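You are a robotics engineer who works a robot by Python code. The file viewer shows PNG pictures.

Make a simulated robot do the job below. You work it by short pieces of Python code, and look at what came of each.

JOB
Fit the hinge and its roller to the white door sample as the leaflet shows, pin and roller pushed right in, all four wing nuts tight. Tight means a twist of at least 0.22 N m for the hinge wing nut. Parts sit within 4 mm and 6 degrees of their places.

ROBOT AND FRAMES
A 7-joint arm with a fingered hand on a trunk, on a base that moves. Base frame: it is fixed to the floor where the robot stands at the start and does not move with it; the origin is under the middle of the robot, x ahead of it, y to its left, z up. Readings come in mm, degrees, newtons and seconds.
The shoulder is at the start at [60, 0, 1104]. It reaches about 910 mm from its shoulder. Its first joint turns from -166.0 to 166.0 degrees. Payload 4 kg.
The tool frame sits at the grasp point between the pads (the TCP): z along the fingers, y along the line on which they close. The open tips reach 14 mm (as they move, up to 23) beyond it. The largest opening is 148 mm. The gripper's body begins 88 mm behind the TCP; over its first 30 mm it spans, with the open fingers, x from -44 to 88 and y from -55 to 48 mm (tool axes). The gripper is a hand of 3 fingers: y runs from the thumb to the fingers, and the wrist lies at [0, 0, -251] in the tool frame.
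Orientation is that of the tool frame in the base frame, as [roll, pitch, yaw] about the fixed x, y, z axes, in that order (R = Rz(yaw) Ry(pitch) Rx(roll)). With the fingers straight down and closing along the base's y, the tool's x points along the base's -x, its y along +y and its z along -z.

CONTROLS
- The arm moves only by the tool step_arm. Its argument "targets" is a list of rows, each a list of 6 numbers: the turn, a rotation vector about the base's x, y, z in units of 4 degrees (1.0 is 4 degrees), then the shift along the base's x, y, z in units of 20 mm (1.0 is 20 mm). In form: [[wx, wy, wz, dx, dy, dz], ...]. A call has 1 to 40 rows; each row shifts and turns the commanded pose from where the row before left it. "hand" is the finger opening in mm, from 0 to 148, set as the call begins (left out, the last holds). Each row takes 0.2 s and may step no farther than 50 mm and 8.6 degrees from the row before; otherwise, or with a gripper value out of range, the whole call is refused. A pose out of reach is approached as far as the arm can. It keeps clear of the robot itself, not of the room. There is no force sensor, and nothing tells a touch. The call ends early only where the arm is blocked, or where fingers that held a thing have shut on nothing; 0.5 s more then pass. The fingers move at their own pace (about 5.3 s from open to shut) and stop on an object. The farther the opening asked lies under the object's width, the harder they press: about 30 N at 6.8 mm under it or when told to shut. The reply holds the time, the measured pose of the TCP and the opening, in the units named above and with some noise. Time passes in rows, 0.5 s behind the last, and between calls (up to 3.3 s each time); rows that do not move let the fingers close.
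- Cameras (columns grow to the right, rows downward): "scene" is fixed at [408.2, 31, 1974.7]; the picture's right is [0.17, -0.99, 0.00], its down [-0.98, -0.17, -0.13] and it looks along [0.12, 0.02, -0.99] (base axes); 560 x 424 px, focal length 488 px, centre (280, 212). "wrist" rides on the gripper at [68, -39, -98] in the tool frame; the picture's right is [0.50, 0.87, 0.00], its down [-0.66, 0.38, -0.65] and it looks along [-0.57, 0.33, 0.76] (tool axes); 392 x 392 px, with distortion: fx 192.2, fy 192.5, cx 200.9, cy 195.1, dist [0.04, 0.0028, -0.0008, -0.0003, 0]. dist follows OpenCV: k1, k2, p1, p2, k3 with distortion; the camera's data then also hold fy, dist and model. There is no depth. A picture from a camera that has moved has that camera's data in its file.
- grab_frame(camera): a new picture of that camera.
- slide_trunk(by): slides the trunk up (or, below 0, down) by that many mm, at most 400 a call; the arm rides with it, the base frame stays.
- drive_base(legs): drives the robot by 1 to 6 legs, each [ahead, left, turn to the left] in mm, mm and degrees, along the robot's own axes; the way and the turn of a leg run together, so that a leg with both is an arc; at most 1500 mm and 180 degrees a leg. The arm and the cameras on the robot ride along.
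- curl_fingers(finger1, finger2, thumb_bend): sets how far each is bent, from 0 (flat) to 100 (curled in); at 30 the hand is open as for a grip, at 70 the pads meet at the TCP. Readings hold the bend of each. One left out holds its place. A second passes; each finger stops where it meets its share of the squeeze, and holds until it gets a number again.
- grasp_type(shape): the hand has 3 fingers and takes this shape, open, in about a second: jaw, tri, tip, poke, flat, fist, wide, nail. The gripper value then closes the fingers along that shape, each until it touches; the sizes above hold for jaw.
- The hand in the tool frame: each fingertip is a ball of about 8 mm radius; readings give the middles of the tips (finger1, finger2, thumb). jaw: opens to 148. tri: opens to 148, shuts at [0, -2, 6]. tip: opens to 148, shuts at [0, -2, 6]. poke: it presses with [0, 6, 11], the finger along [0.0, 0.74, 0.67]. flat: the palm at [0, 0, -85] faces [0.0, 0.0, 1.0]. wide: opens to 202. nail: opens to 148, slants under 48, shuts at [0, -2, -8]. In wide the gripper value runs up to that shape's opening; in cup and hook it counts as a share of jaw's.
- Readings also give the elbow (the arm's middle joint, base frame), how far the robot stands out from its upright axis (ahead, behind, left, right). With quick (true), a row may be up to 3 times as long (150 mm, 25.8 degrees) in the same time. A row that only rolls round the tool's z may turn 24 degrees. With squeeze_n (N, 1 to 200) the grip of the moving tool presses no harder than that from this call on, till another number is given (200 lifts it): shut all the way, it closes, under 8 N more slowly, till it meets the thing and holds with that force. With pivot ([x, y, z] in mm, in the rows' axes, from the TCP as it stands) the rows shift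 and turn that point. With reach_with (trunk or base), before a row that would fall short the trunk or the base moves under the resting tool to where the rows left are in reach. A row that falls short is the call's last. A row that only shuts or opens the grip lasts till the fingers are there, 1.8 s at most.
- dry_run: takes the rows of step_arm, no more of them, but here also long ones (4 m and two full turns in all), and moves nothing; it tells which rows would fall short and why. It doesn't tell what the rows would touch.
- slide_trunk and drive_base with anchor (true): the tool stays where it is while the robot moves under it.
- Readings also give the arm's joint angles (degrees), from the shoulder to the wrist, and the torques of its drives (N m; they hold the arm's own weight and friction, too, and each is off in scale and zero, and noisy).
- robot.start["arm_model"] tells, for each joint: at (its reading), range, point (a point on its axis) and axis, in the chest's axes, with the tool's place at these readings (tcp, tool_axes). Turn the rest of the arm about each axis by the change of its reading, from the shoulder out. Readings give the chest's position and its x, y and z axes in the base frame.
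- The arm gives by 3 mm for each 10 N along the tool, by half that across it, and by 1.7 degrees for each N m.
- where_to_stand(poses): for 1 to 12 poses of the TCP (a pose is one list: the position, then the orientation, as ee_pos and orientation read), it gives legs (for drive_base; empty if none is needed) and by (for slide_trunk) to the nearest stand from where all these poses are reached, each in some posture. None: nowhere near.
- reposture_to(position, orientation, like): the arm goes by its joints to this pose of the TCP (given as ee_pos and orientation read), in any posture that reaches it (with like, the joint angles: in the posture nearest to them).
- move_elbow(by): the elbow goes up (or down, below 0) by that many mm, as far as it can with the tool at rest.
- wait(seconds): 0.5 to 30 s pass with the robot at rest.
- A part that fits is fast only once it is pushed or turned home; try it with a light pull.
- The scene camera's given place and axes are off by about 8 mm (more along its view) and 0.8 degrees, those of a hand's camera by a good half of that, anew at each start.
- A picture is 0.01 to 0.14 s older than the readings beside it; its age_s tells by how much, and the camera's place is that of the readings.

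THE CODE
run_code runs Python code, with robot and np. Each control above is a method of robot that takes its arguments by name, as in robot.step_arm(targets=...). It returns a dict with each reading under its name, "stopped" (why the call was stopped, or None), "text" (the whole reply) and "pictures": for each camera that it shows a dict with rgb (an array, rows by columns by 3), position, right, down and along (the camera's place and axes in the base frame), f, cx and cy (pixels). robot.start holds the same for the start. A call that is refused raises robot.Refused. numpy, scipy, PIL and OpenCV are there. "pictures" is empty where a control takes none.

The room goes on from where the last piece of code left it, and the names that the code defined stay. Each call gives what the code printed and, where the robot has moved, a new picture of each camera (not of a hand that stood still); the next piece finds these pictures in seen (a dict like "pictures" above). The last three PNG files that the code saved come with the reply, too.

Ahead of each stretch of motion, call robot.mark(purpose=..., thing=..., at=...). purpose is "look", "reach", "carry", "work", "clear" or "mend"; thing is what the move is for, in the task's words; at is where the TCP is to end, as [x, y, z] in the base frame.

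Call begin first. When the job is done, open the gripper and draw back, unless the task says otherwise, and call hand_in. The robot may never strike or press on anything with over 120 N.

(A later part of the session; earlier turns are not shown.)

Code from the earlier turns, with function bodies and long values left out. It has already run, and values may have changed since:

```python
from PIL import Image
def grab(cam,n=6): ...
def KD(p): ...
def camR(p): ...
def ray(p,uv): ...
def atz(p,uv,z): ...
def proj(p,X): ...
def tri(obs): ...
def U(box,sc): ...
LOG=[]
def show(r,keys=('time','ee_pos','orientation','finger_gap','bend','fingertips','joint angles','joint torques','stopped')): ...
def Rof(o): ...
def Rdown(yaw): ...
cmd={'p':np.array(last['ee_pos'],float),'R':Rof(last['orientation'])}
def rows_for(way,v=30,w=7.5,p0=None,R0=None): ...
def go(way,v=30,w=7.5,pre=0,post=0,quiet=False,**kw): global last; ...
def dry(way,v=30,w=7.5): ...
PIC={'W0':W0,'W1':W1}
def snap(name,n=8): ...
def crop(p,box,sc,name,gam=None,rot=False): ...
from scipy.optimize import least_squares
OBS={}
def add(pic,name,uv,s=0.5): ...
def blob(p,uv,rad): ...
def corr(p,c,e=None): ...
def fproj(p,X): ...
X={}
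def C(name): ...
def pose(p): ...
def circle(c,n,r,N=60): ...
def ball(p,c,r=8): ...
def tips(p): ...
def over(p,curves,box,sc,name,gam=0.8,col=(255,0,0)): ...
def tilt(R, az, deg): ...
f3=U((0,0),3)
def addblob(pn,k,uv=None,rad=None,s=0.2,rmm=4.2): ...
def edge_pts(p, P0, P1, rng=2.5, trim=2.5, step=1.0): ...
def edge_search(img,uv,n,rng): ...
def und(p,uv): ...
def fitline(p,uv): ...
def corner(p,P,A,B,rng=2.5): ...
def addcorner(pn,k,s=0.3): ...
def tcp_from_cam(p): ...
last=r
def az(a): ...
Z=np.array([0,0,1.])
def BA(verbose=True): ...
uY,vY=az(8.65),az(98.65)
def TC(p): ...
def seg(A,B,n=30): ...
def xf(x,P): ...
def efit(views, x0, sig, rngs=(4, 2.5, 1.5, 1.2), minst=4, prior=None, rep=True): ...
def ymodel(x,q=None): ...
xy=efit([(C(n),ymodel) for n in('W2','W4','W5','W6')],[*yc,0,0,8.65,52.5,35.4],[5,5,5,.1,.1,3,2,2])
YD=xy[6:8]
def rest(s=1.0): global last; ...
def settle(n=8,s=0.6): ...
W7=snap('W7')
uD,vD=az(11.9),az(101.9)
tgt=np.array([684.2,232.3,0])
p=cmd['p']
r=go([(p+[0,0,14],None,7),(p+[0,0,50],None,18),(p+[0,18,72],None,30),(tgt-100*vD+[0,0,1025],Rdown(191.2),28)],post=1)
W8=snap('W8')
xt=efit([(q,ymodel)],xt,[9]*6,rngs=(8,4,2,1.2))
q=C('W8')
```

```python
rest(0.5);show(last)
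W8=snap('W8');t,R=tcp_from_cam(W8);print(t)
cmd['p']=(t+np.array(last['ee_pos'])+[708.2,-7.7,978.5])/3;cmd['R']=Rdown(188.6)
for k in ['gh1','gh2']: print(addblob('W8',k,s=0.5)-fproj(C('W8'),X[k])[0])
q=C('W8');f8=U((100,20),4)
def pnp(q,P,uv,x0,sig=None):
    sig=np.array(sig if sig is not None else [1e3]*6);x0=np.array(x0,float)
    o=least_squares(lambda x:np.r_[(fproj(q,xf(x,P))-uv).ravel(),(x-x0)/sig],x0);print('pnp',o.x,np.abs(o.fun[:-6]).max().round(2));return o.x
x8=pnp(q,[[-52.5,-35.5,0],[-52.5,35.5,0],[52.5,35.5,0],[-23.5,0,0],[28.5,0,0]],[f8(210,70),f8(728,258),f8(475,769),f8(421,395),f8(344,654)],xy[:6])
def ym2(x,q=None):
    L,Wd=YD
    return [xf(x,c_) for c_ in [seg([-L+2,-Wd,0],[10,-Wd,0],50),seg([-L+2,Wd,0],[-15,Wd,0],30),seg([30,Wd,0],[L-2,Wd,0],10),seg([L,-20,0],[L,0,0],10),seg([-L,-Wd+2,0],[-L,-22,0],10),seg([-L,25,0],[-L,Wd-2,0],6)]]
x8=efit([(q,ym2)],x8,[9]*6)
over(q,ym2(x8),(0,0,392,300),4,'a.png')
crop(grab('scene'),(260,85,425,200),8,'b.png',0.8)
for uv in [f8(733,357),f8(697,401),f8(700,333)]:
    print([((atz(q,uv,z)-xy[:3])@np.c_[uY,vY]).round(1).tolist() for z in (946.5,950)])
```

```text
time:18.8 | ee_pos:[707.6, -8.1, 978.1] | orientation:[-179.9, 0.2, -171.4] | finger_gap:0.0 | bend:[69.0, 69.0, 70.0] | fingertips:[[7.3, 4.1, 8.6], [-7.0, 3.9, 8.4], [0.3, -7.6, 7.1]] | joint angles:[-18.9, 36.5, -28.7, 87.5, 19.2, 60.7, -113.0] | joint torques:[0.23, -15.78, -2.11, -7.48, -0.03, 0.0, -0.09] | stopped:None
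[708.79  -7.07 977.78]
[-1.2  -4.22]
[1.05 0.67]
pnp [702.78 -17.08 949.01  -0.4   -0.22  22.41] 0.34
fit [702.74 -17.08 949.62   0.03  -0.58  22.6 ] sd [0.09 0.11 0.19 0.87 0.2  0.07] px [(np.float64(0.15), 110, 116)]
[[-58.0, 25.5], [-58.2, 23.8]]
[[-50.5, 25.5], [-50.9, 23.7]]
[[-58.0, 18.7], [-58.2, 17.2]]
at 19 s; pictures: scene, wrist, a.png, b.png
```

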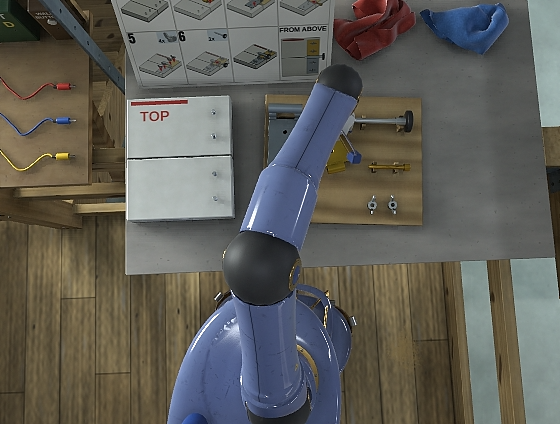

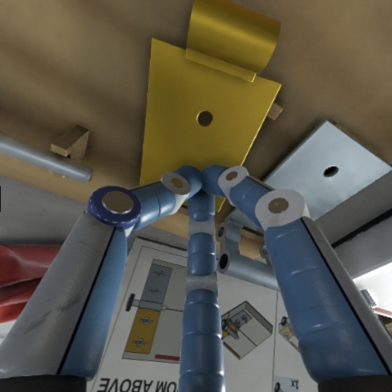

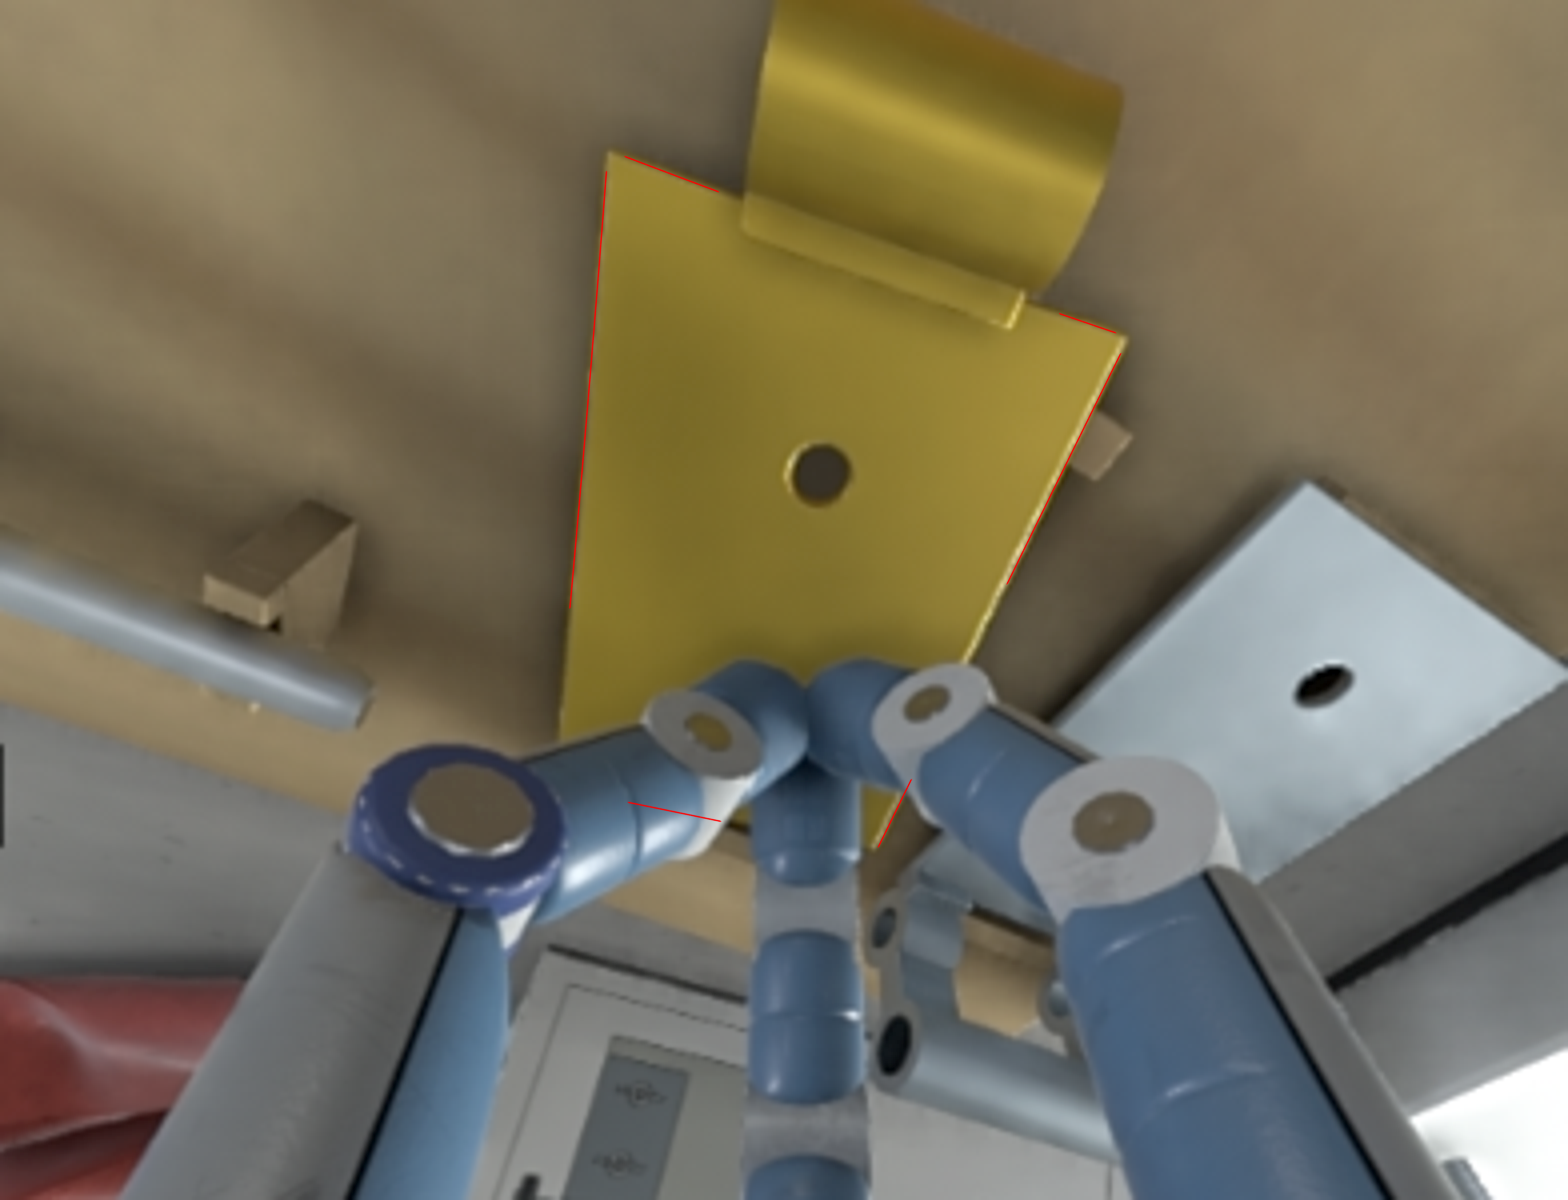

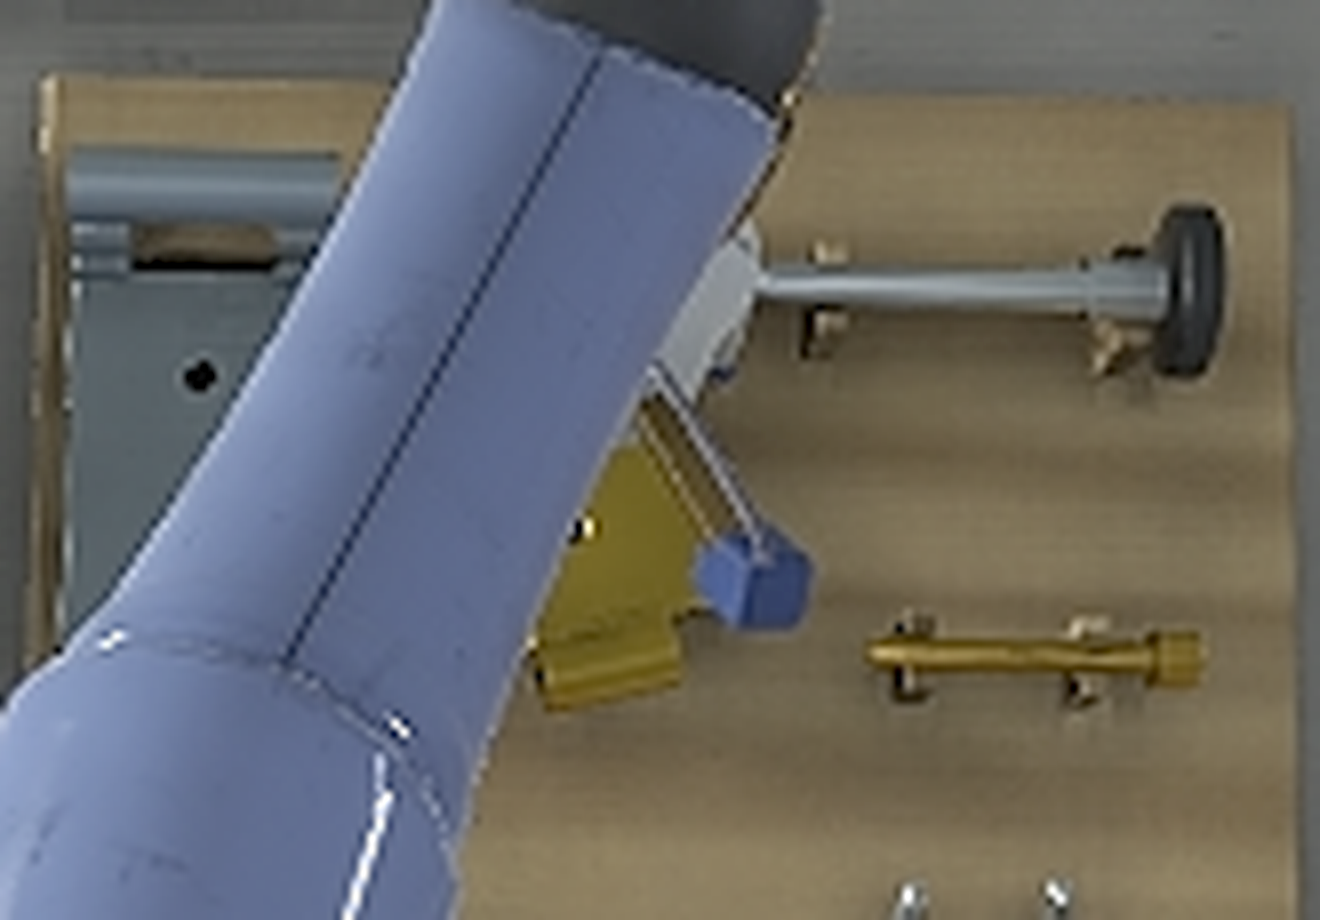

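```python
for k in ['gh1','gh2']: OBS.pop(('W8',k))
def sil(q,A,B,r,n=25):
    A=np.array(A,float);B=np.array(B,float);a=(B-A)/np.linalg.norm(B-A);d=q['position']-A;d-=a*(d@a);L=np.linalg.norm(d);d/=L;s=np.cross(a,d);c_=r/L
    return [seg(A+o,B+o,n) for o in (r*(c_*d+np.sqrt(1-c_*c_)*s),r*(c_*d-np.sqrt(1-c_*c_)*s))]
def arc(c,r,a0,a1,n=24): # in the u-z plane
    t=np.radians(np.linspace(a0,a1,n));return np.array(c)+r*np.c_[np.cos(t),0*t,np.sin(t)]
def kn(xp,bore=True):
    def fn(k,q):
        A,B=xf(xp,[[k[0],-k[3]+2,k[1]],[k[0],k[3]-2,k[1]]]);s=sil(q,A,B,k[2]);s=min(s,key=lambda c_:(c_[0]-xp[:3])@az(xp[5]))
        return [s,xf(xp,arc([k[0],k[3],k[1]],k[2],40,150)),xf(xp,arc([k[0],-k[3],k[1]],k[4],0,350,30)),xf(xp,arc([k[0],-k[3],k[1]],k[2],200,290))]
    return fn
KN=efit([(C(n),kn(xy)) for n in('W2','W4','W5','W6')],[-62,9,10,19,5],[5]*5)
ims=[over(C(n),kn(xy)(KN,C(n)),bx,7,None) for n,bx in(('W5',(195,25,295,125)),('W6',(220,30,335,130)))]
Image.fromarray(np.hstack(ims)).save('a.png')
```

```text
fit [-63.71   8.97   9.33  17.59   2.28] sd [0.08 0.09 0.09 0.04 0.14] px [(np.float64(0.35), 86, 103), (np.float64(0.33), 99, 103), (np.float64(0.35), 93, 103), (np.float64(0.36), 88, 103)]
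at 19 s; pictures: a.png
```

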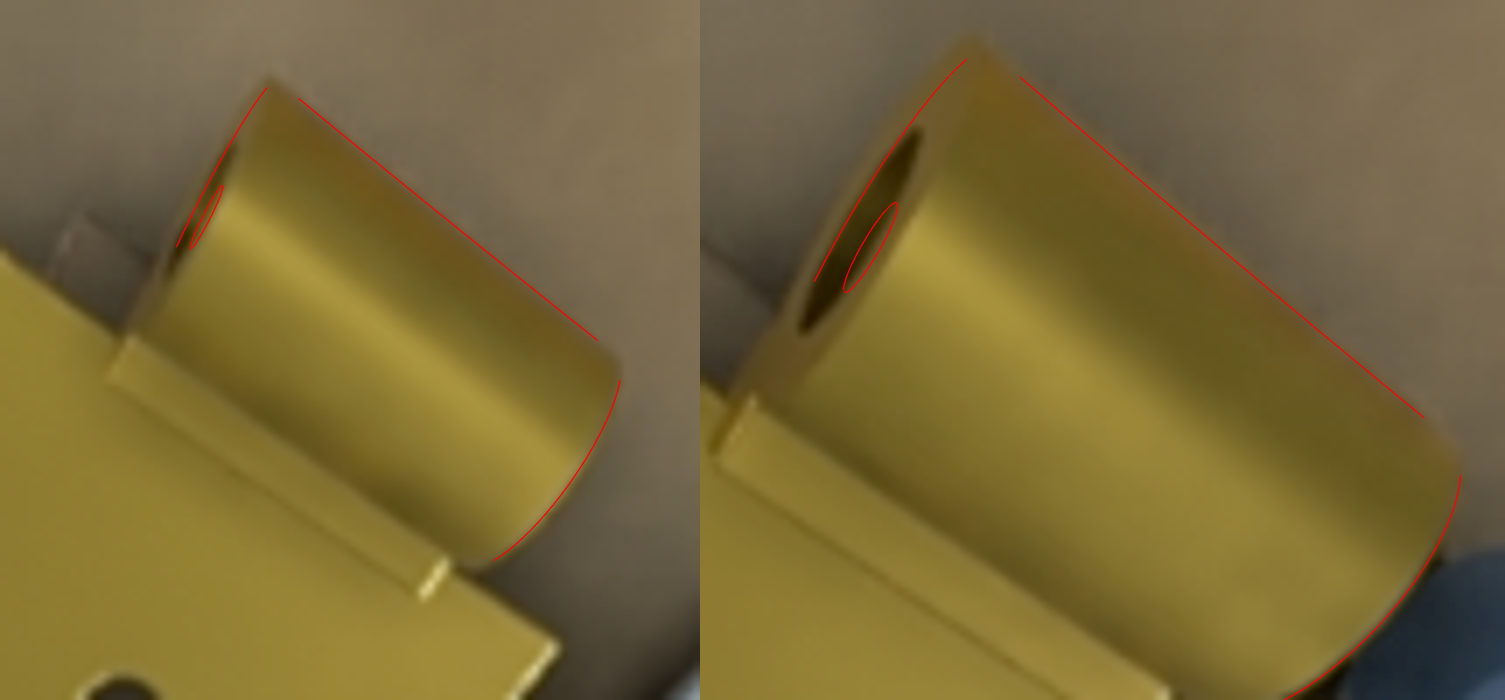

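```python
g=x8[:3]-32*az(22.5); g[2]=953.3
robot.mark(purpose='mend',thing='yellow hinge leaf',at=g.round().tolist())
r=go([(cmd['p']+[-4,-1,10],Rdown(180)),(g+[0,0,38],Rdown(112.5),10,6)],hand=96,post=2)
W9=snap('W9');q=C('W9');print(tcp_from_cam(W9)[0])
over(q,ymodel(x8)+[ball(q,c_-[0,0,38]) for c_ in tips(q)],(0,0,392,300),4,'a.png')
```

```text
time:22.2 | ee_pos:[672.8, -28.7, 991.4] | orientation:[-180.0, 0.2, 112.3] | finger_gap:95.3 | bend:[44.0, 44.0, 45.0] | fingertips:[[49.0, 27.3, 6.1], [-48.0, 28.0, 6.2], [-0.4, -56.6, 6.6]] | joint angles:[-30.8, 35.3, -47.7, 95.4, 28.6, 62.2, -47.7] | joint torques:[0.62, -13.33, -3.24, -7.3, -0.1, 0.08, -0.1] | stopped:None
  err [-0.37  0.63  0.1 ] [-0.18 -0.08 -0.2 ]
[673.01 -28.71 990.45]
at 22 s; pictures: scene, wrist, a.png
```

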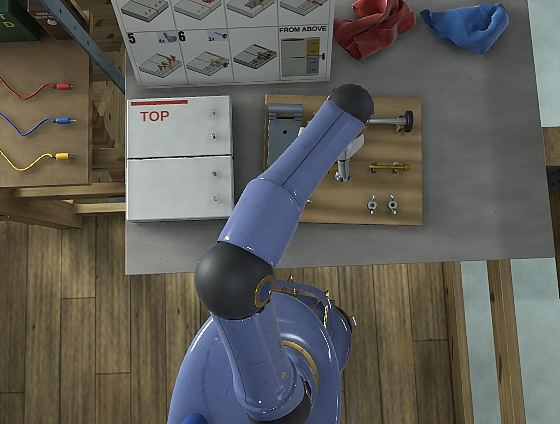

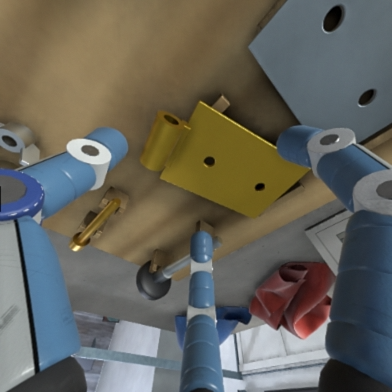

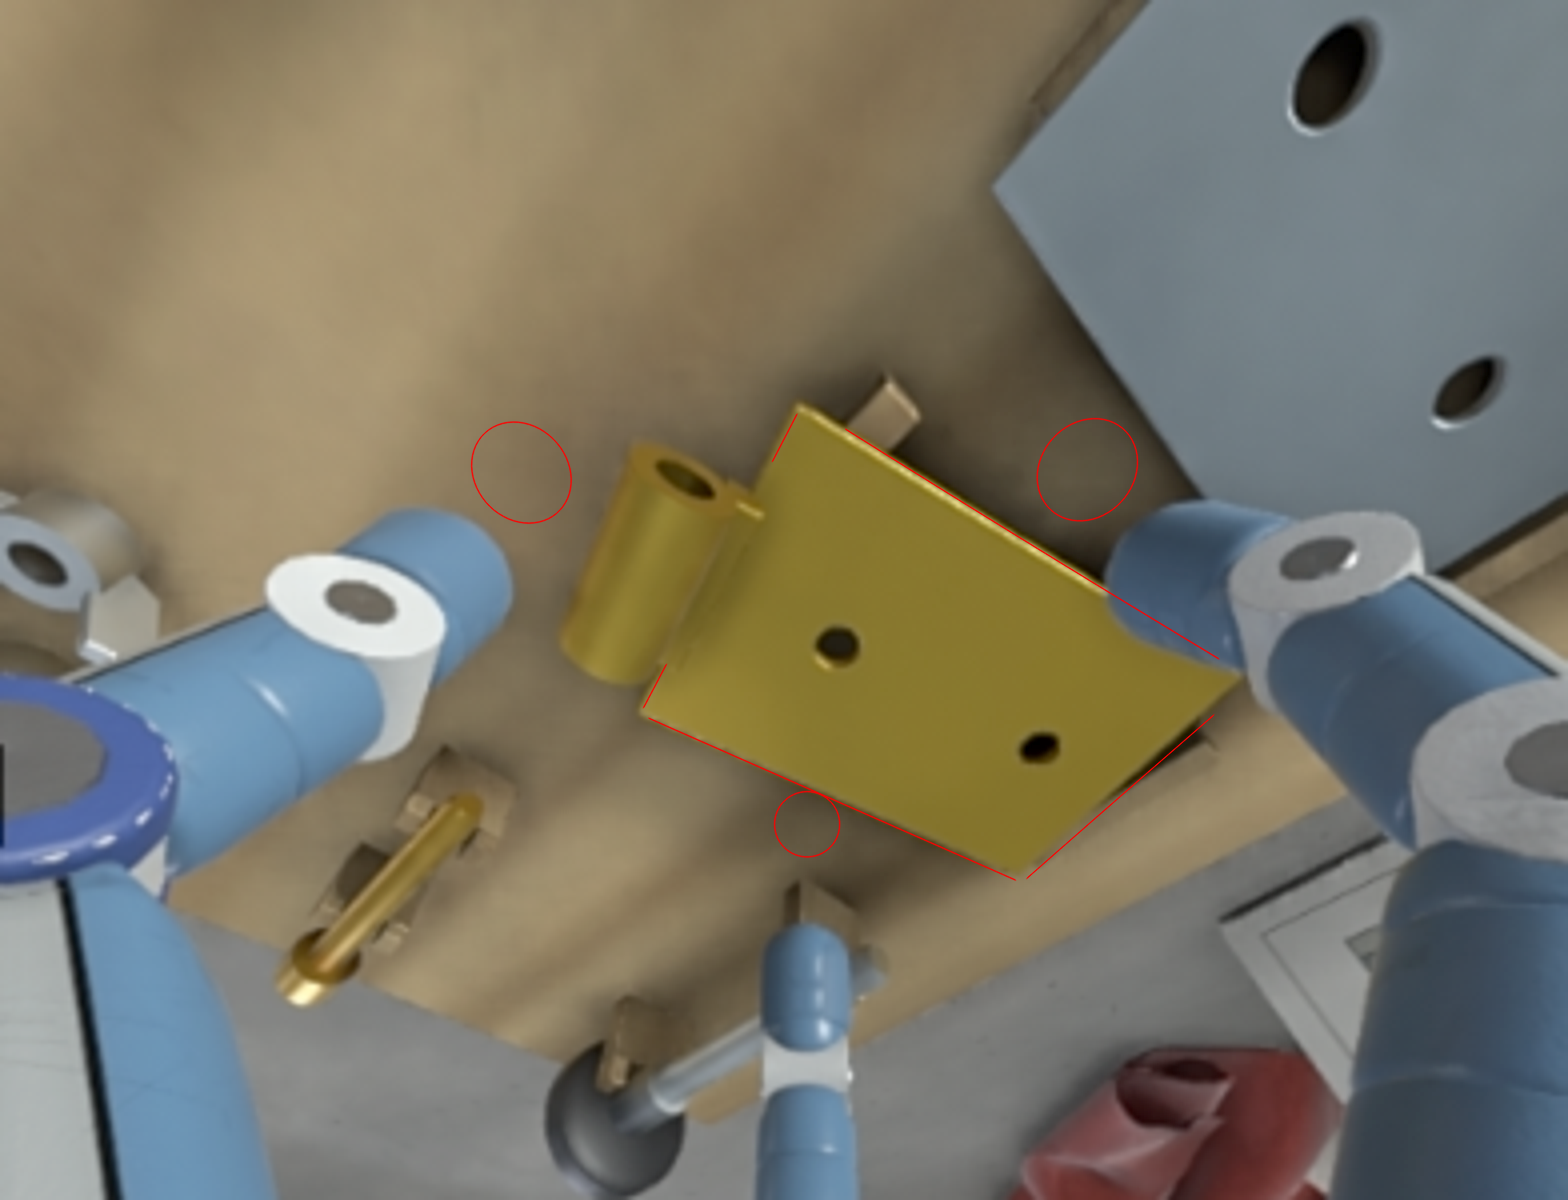

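```python
robot.mark(purpose='reach',thing='yellow hinge leaf',at=g.round().tolist())
r=go([(g+[0,0,10],None,14),(g,None,5)])
r=go([(g,None)],hand=0,squeeze_n=9,post=5)
settle()
def ym3(x,q=None):
    L,Wd=YD
    return [xf(x,c_) for c_ in [seg([-L+8,-Wd,0],[-25,-Wd,0],10),seg([0,-Wd,0],[L-2,-Wd,0],25),seg([-L+2,Wd,0],[-22,Wd,0],20),seg([L,-Wd+2,0],[L,10,0],20),seg([-L,25,0],[-L,Wd-2,0],6)]]
W10=snap('W10');q=TC(W10)
xt=efit([(q,ym3)],[0,32,4,180,0,90],[9]*6,rngs=(6,4,2,1.2))
over(q,ym3(xt)+[ball(q,np.array(c_)) for c_ in last['fingertips']],(30,20,372,290),4,'a.png')
```

```text
time:23.5 | ee_pos:[672.1, -28.7, 953.1] | orientation:[-180.0, 0.4, 112.4] | finger_gap:95.3 | bend:[44.0, 44.0, 45.0] | fingertips:[[49.0, 27.3, 6.1], [-48.0, 28.0, 6.2], [-0.4, -56.6, 6.6]] | joint angles:[-29.0, 38.1, -44.9, 97.8, 31.0, 57.1, -49.5] | joint torques:[0.5, -13.79, -3.26, -6.85, 0.0, 0.02, -0.07] | stopped:None
  err [-1.07  0.63 -0.2 ] [-0.37 -0.15 -0.1 ]
time:25.8 | ee_pos:[672.3, -28.7, 952.7] | orientation:[179.9, 0.4, 112.4] | finger_gap:71.8 | bend:[50.0, 50.0, 52.0] | fingertips:[[40.0, 21.6, 5.8], [-39.7, 22.7, 6.0], [0.3, -41.7, 6.1]] | joint angles:[-29.0, 38.1, -44.8, 97.9, 31.0, 57.0, -49.6] | joint torques:[0.15, -14.52, -3.69, -7.01, 0.0, 0.03, -0.07] | stopped:None
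  err [-0.87  0.63 -0.6 ] [-0.33 -0.25 -0.1 ]
time:26.4 | ee_pos:[672.3, -28.6, 952.7] | finger_gap:72.3 | bend:[49.0, 49.0, 51.0] | fingertips:[[39.8, 23.2, 5.6], [-39.7, 22.7, 6.0], [0.3, -40.2, 4.1]]
time:27.0 | ee_pos:[672.3, -28.6, 952.7] | finger_gap:72.6 | bend:[49.0, 49.0, 51.0] | fingertips:[[39.8, 23.2, 5.6], [-39.5, 22.9, 6.0], [0.3, -40.2, 4.1]]
fit [  2.13  34.02  -2.17 184.73  -1.23  90.39] sd [0.22 0.31 0.49 0.44 0.2  0.19] px [(np.float64(0.25), 81, 81)]
at 27 s; pictures: scene, wrist, a.png
```

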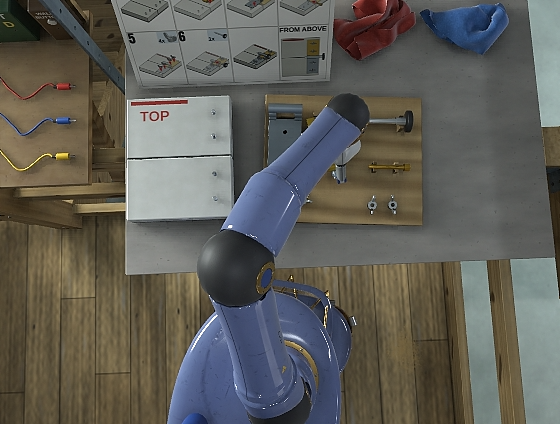

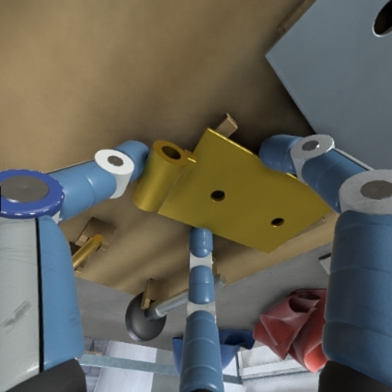

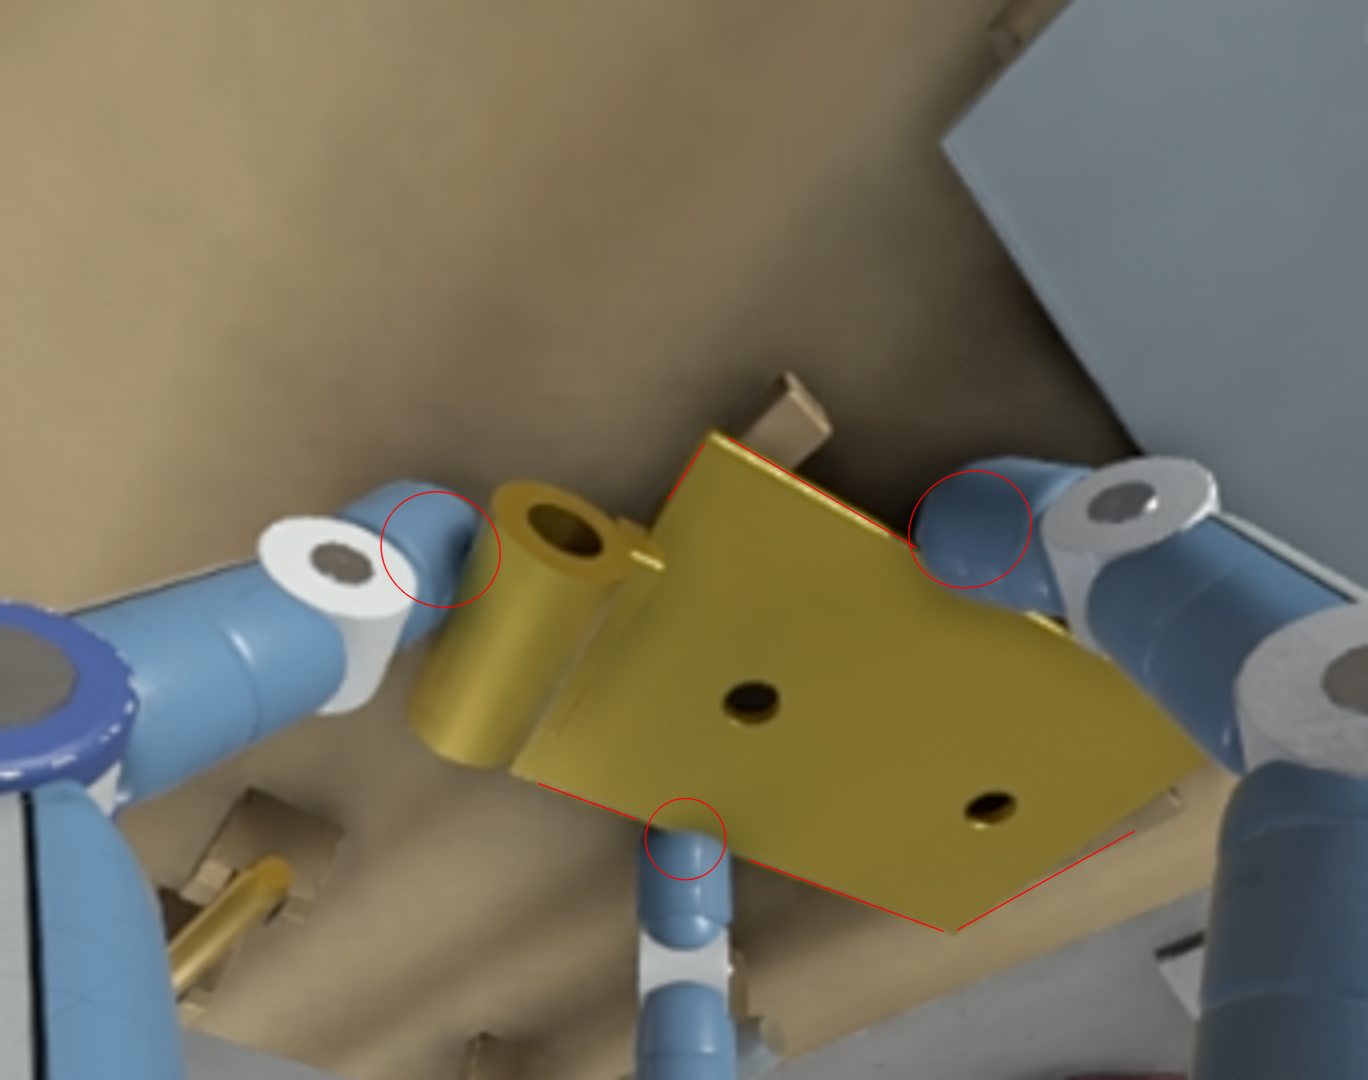

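```python
f=U((30,20),4)
xt=pnp(q,[[-52.5,35.5,0],[-52.5,-35.5,0],[52.5,-35.5,0],[-23.6,0,0],[28.5,0,0],[-63.7,18.3,9.3]],[f(710,433),f(510,773),f(952,935),f(751,703),f(990,808),f(565,530)],[0,32,4,180,0,90])
def ym4(x,q=None):
    L,Wd=YD
    return ym3(x)+[xf(x,circle([u,0,0],Z,4.7,30)) for u in(28.5,-23.6)]
xt=efit([(q,ym4)],xt,[9]*6,rngs=(1.5,1.2))
over(q,ym4(xt)+[xf(xt,arc([-63.7,18.3,9.3],9.3,0,360))],(100,100,350,270),6,'a.png')
```

```text
pnp [ -0.5   36.6    3.33 179.97   0.1   89.42] 0.93
fit [  0.38  36.04   1.9  181.02  -0.5   89.55] sd [0.14 0.16 0.27 0.26 0.12 0.1 ] px [(np.float64(0.21), 138, 141)]
at 27 s; pictures: a.png
```

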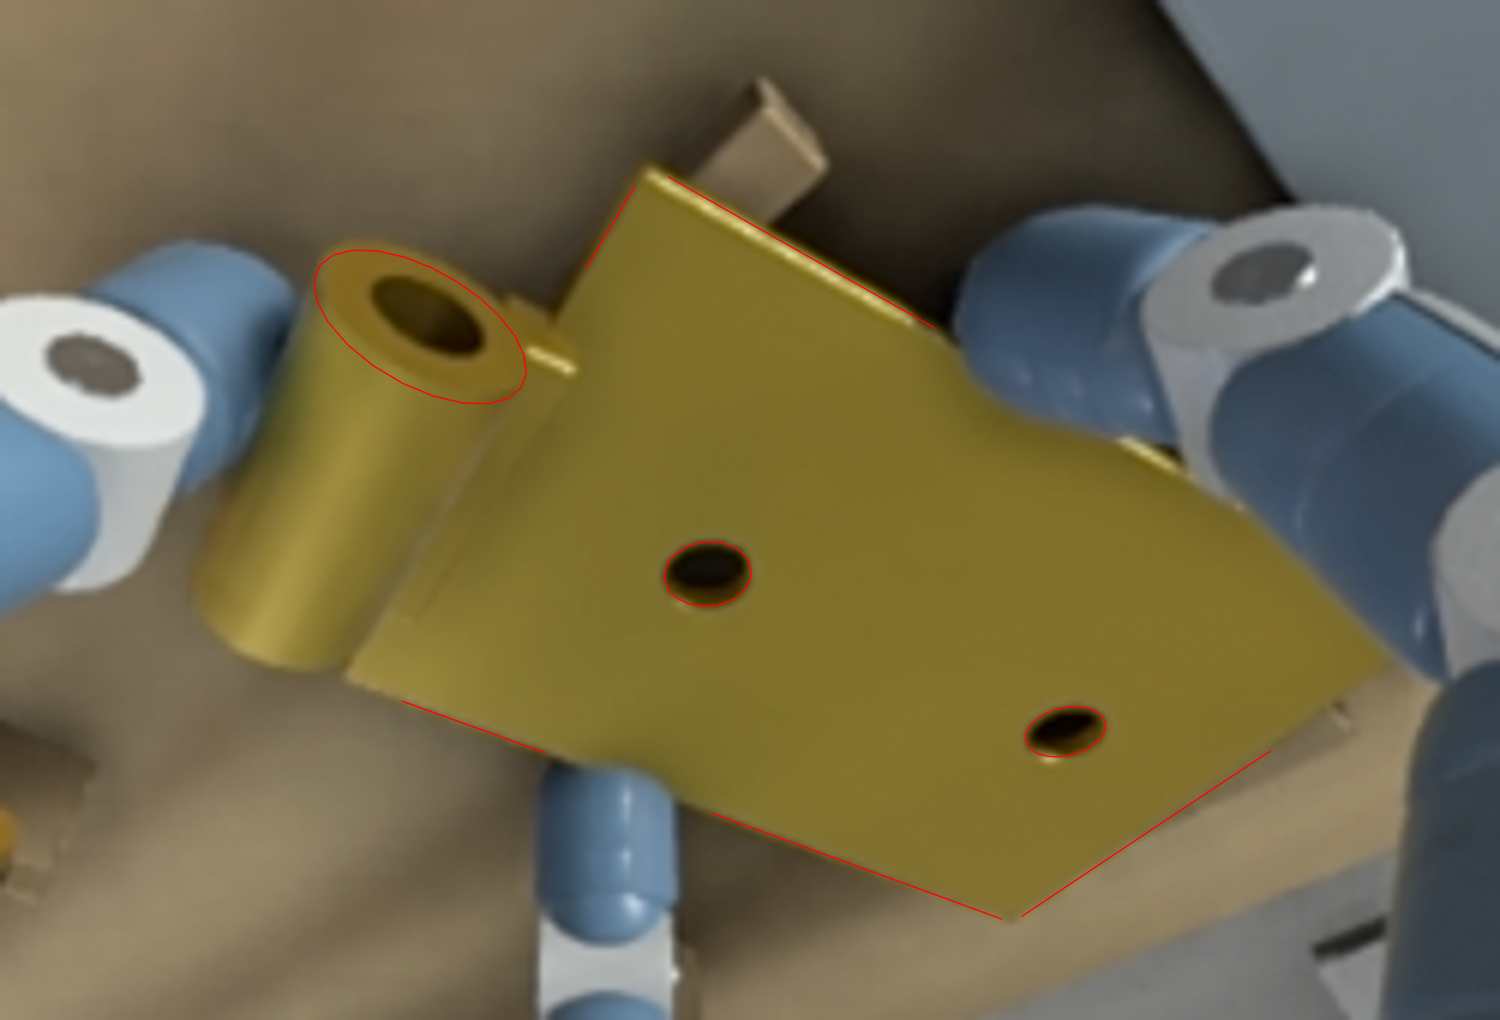

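```python
robot.mark(purpose='carry',thing='yellow hinge leaf',at=[650,218,983])
r=go([(g+[0,0,4],None,4),(g+[0,0,16],None,6)])
W11=snap('W11');q=TC(W11)
xt2=efit([(q,ym4)],xt,[9]*6,rngs=(4,2,1.5,1.2))
over(q,ym4(xt2)+[xf(xt2,arc([-63.7,18.3,9.3],9.3,0,360))],(100,100,350,270),6,'a.png')
```

```text
time:28.2 | ee_pos:[673.8, -27.3, 970.1] | orientation:[-180.0, 0.3, 112.4] | finger_gap:49.7 | bend:[62.0, 62.0, 56.0] | fingertips:[[22.3, 12.3, 2.8], [-21.8, 12.2, 3.3], [0.2, -28.9, 4.6]] | joint angles:[-29.5, 36.7, -45.6, 96.8, 29.6, 59.2, -48.4] | joint torques:[0.46, -13.49, -3.03, -7.16, 0.06, -0.04, -0.11] | stopped:stopped in row 3: the held thing left the tool; the commanded pose is now the measured one
  err [0.63 2.03 0.8 ] [-0.28 -0.11 -0.1 ]
time: 28.2
ee_pos: [673.8, -27.3, 970.1]
orientation: [-180.0, 0.3, 112.4]
finger_gap: 49.7
shape: jaw
bend: [62.0, 62.0, 56.0]
fingertips: [[22.3, 12.3, 2.8], [-21.8, 12.2, 3.3], [0.2, -28.9, 4.6]]
joint angles: [-29.5, 36.7, -45.6, 96.8, 29.6, 59.2, -48.4]
joint torques: [0.46, -13.49, -3.03, -7.16, 0.06, -0.04, -0.11]
elbow: [400.7, 86.9, 1357.5]
joints allow a turn about the tool's z of: [240.0, -190.0]
trunk travel left (down, up): [-539.0, 51.0]
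robot x, y, heading: [131.5, -1.2, -0.2]
stands out: [599.0, 298.0, 324.0, 261.0]
chest position: [135.4, 0.1, 1103.1]
chest axes: [[1.0, -0.0015, 0.0], [0.0015, 1.0, -0.0001], [0.0, 0.0001, 1.0]]
stopped in row 3: the held thing left the tool; the commanded pose is now the measured one
fit [  2.58  32.41  -3.23 188.58   0.29  90.84] sd [0.97 0.58 1.65 0.37 1.2  0.46] px [(np.float64(0.41), 31, 141)]
at 29 s; pictures: scene, wrist, a.png
```

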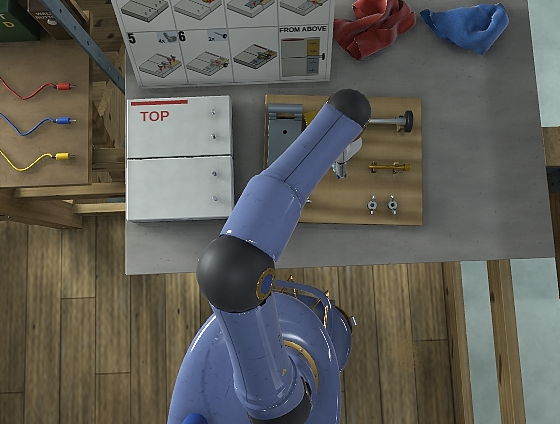

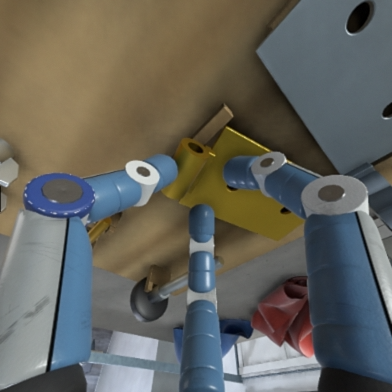

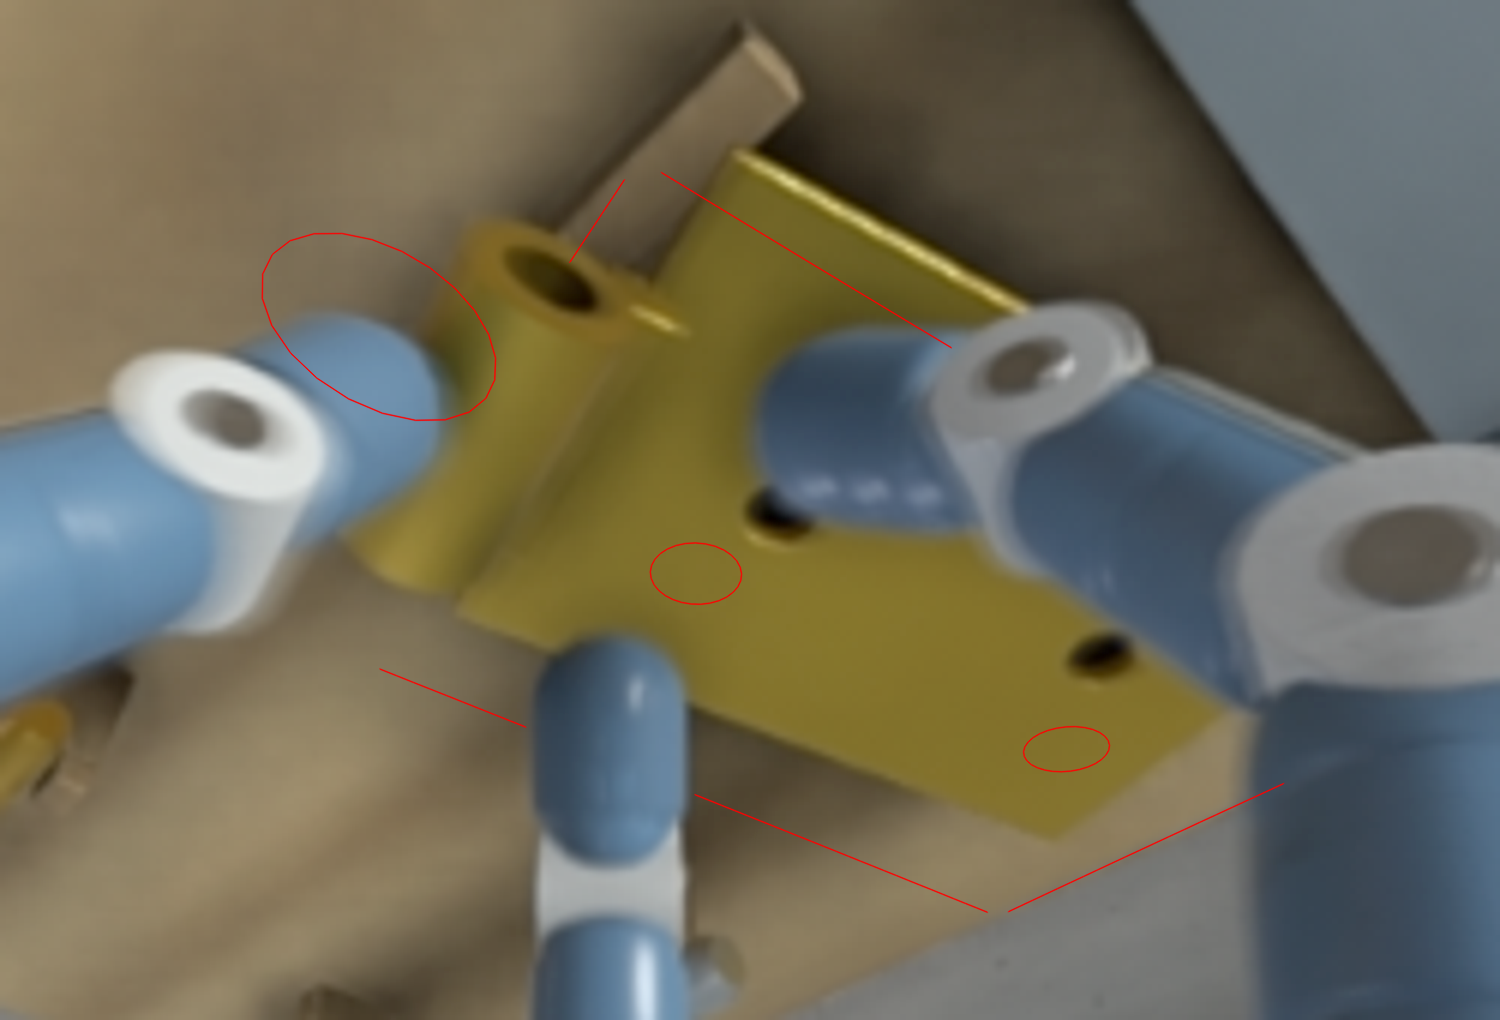

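```python
robot.mark(purpose='mend',thing='yellow hinge leaf',at=[673,-28,970])
cmd['p']=np.array([673.2,-28.2,969.6])
r=go([(cmd['p'],None)],hand=96,post=8)
settle()
W11=snap('W11');q=C('W11');print(tcp_from_cam(W11)[0])
crop(W11,(0,0,392,300),4,'a.png',0.8)
```

```text
time:31.4 | ee_pos:[673.9, -27.3, 969.8] | orientation:[-179.9, 0.3, 112.5] | finger_gap:95.1 | bend:[44.0, 44.0, 45.0] | fingertips:[[48.9, 27.7, 7.1], [-47.6, 27.8, 5.4], [-0.6, -56.4, 5.1]] | joint angles:[-29.5, 36.7, -45.6, 96.7, 29.6, 59.2, -48.4] | joint torques:[0.54, -13.95, -3.09, -6.64, -0.01, 0.04, -0.05] | stopped:None
  err [0.7 0.9 0.2] [-0.32 -0.02 -0.  ]
time:32.0 | ee_pos:[673.9, -27.2, 969.8] | finger_gap:95.1 | bend:[44.0, 44.0, 45.0] | fingertips:[[48.9, 27.7, 7.1], [-47.6, 27.8, 5.4], [-0.6, -56.4, 5.1]]
[673.5  -28.65 969.88]
at 32 s; pictures: scene, wrist, a.png
```

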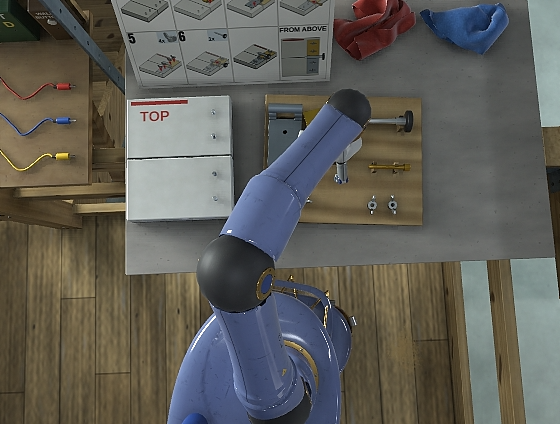

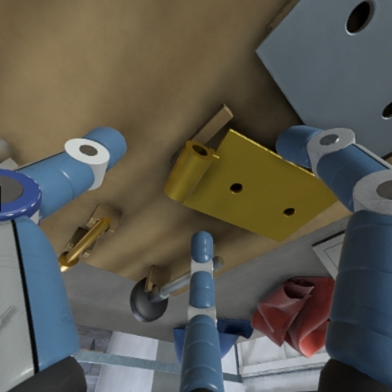

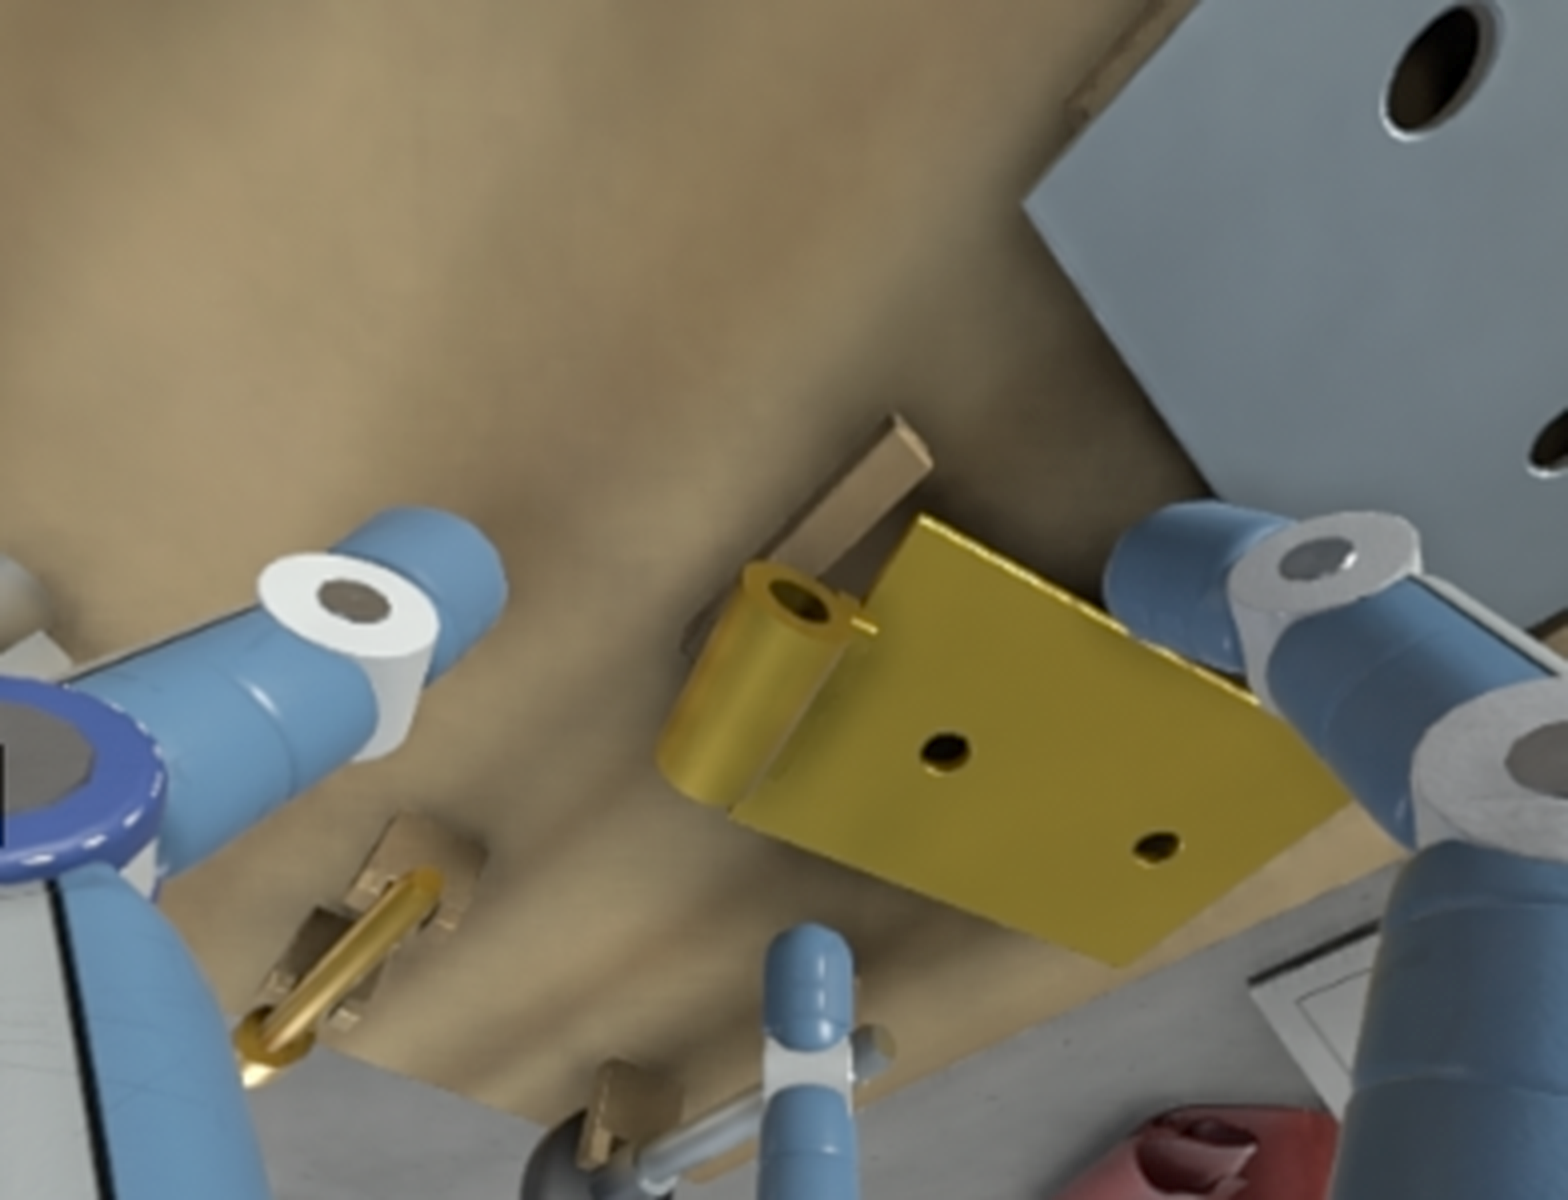

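```python
f4=U((0,0),4)
x11=pnp(q,[[-52.5,35.5,0],[-52.5,-35.5,0],[52.5,-35.5,0],[-23.6,0,0],[28.5,0,0],[-63.7,18.3,9.3]],[f4(920,513),f4(728,818),f4(1119,970),f4(945,753),f4(1158,849),f4(800,600)],x8)
x11=efit([(q,ym4)],x11,[9]*6,rngs=(1.5,1.2))
FD=[az(30),az(150),az(-90)]
def ballsil(q,c,r,dirv,half=80,n=30):
    # part of the ball's outline that faces direction dirv
    d=np.array(c)-q['position'];L=np.linalg.norm(d);d=d/L;a=dirv-d*(d@dirv);a/=np.linalg.norm(a);b=np.cross(d,a);t=np.radians(np.linspace(-half,half,n))
    return c-d*r*r/L+r*np.sqrt(1-r*r/L/L)*(np.outer(np.cos(t),a)+np.outer(np.sin(t),b))
def tipm(x,q):
    T=np.array(q['r']['fingertips']);out=[]
    for i in range(3):
        c_=FD[i]*(T[i]@FD[i]+x[0])+Z*(6+x[1]);out.append(ballsil(q,c_,x[2],Z-0.5*FD[i],75))
    return out
ims=[]
for n in('W2','W6','W9','W11'):
    qq=TC(PIC[n]);xx=efit([(qq,tipm)],[2,-3,9],[10,10,10]);ims.append(over(qq,tipm(xx,qq),(20,90,380,270),3,None))
Image.fromarray(np.vstack(ims[1:3])).save('a.png')
qq=TC(W11)
def onplane(q,uv,n,d0):
    o,d=ray(q,uv);return o+d*(d0-o@n)/(d@n)
for nm,uv in(('dip',f4(354,601)),('pip',f4(10,760))): print(nm,onplane(qq,uv,np.array([1,0,0]),10))
for nm,uv in(('dip shut',f4(708,733)),('pip shut',f4(472,806))): print(nm,onplane(qq,uv,np.array([1,0,0]),10))
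for nm,uv in(('dip open',f3(99,375)),('pip open',f3(30,565))): print(nm,onplane(qq,uv,np.array([1,0,0]),10))
```

```text
pnp [721.82  -6.77 950.29   0.16  -0.81  24.3 ] 0.75
fit [721.85  -6.65 950.31   0.21  -0.18  24.39] sd [0.28 0.08 0.35 0.32 0.15 0.1 ] px [(np.float64(0.25), 141, 141)]
fit [ 0.99 -3.98  9.24] sd [0.08 0.2  0.11] px [(np.float64(0.31), 83, 90)]
fit [ 1.44 -3.85  9.19] sd [0.08 0.16 0.09] px [(np.float64(0.28), 88, 90)]
fit [ 1.05 -4.81  9.97] sd [0.22 0.29 0.2 ] px [(np.float64(0.62), 75, 90)]
fit [ 1.16 -3.65  9.26] sd [0.17 0.24 0.17] px [(np.float64(0.56), 85, 90)]
dip [ 10.   -58.63 -21.41]
pip [ 10.   -66.77 -52.14]
dip shut [ 10.   -19.59 -17.37]
pip shut [ 10.   -40.22 -42.08]
dip open [ 10.   -77.61 -20.78]
pip open [ 10.   -65.96 -50.91]
at 32 s; pictures: a.png
```

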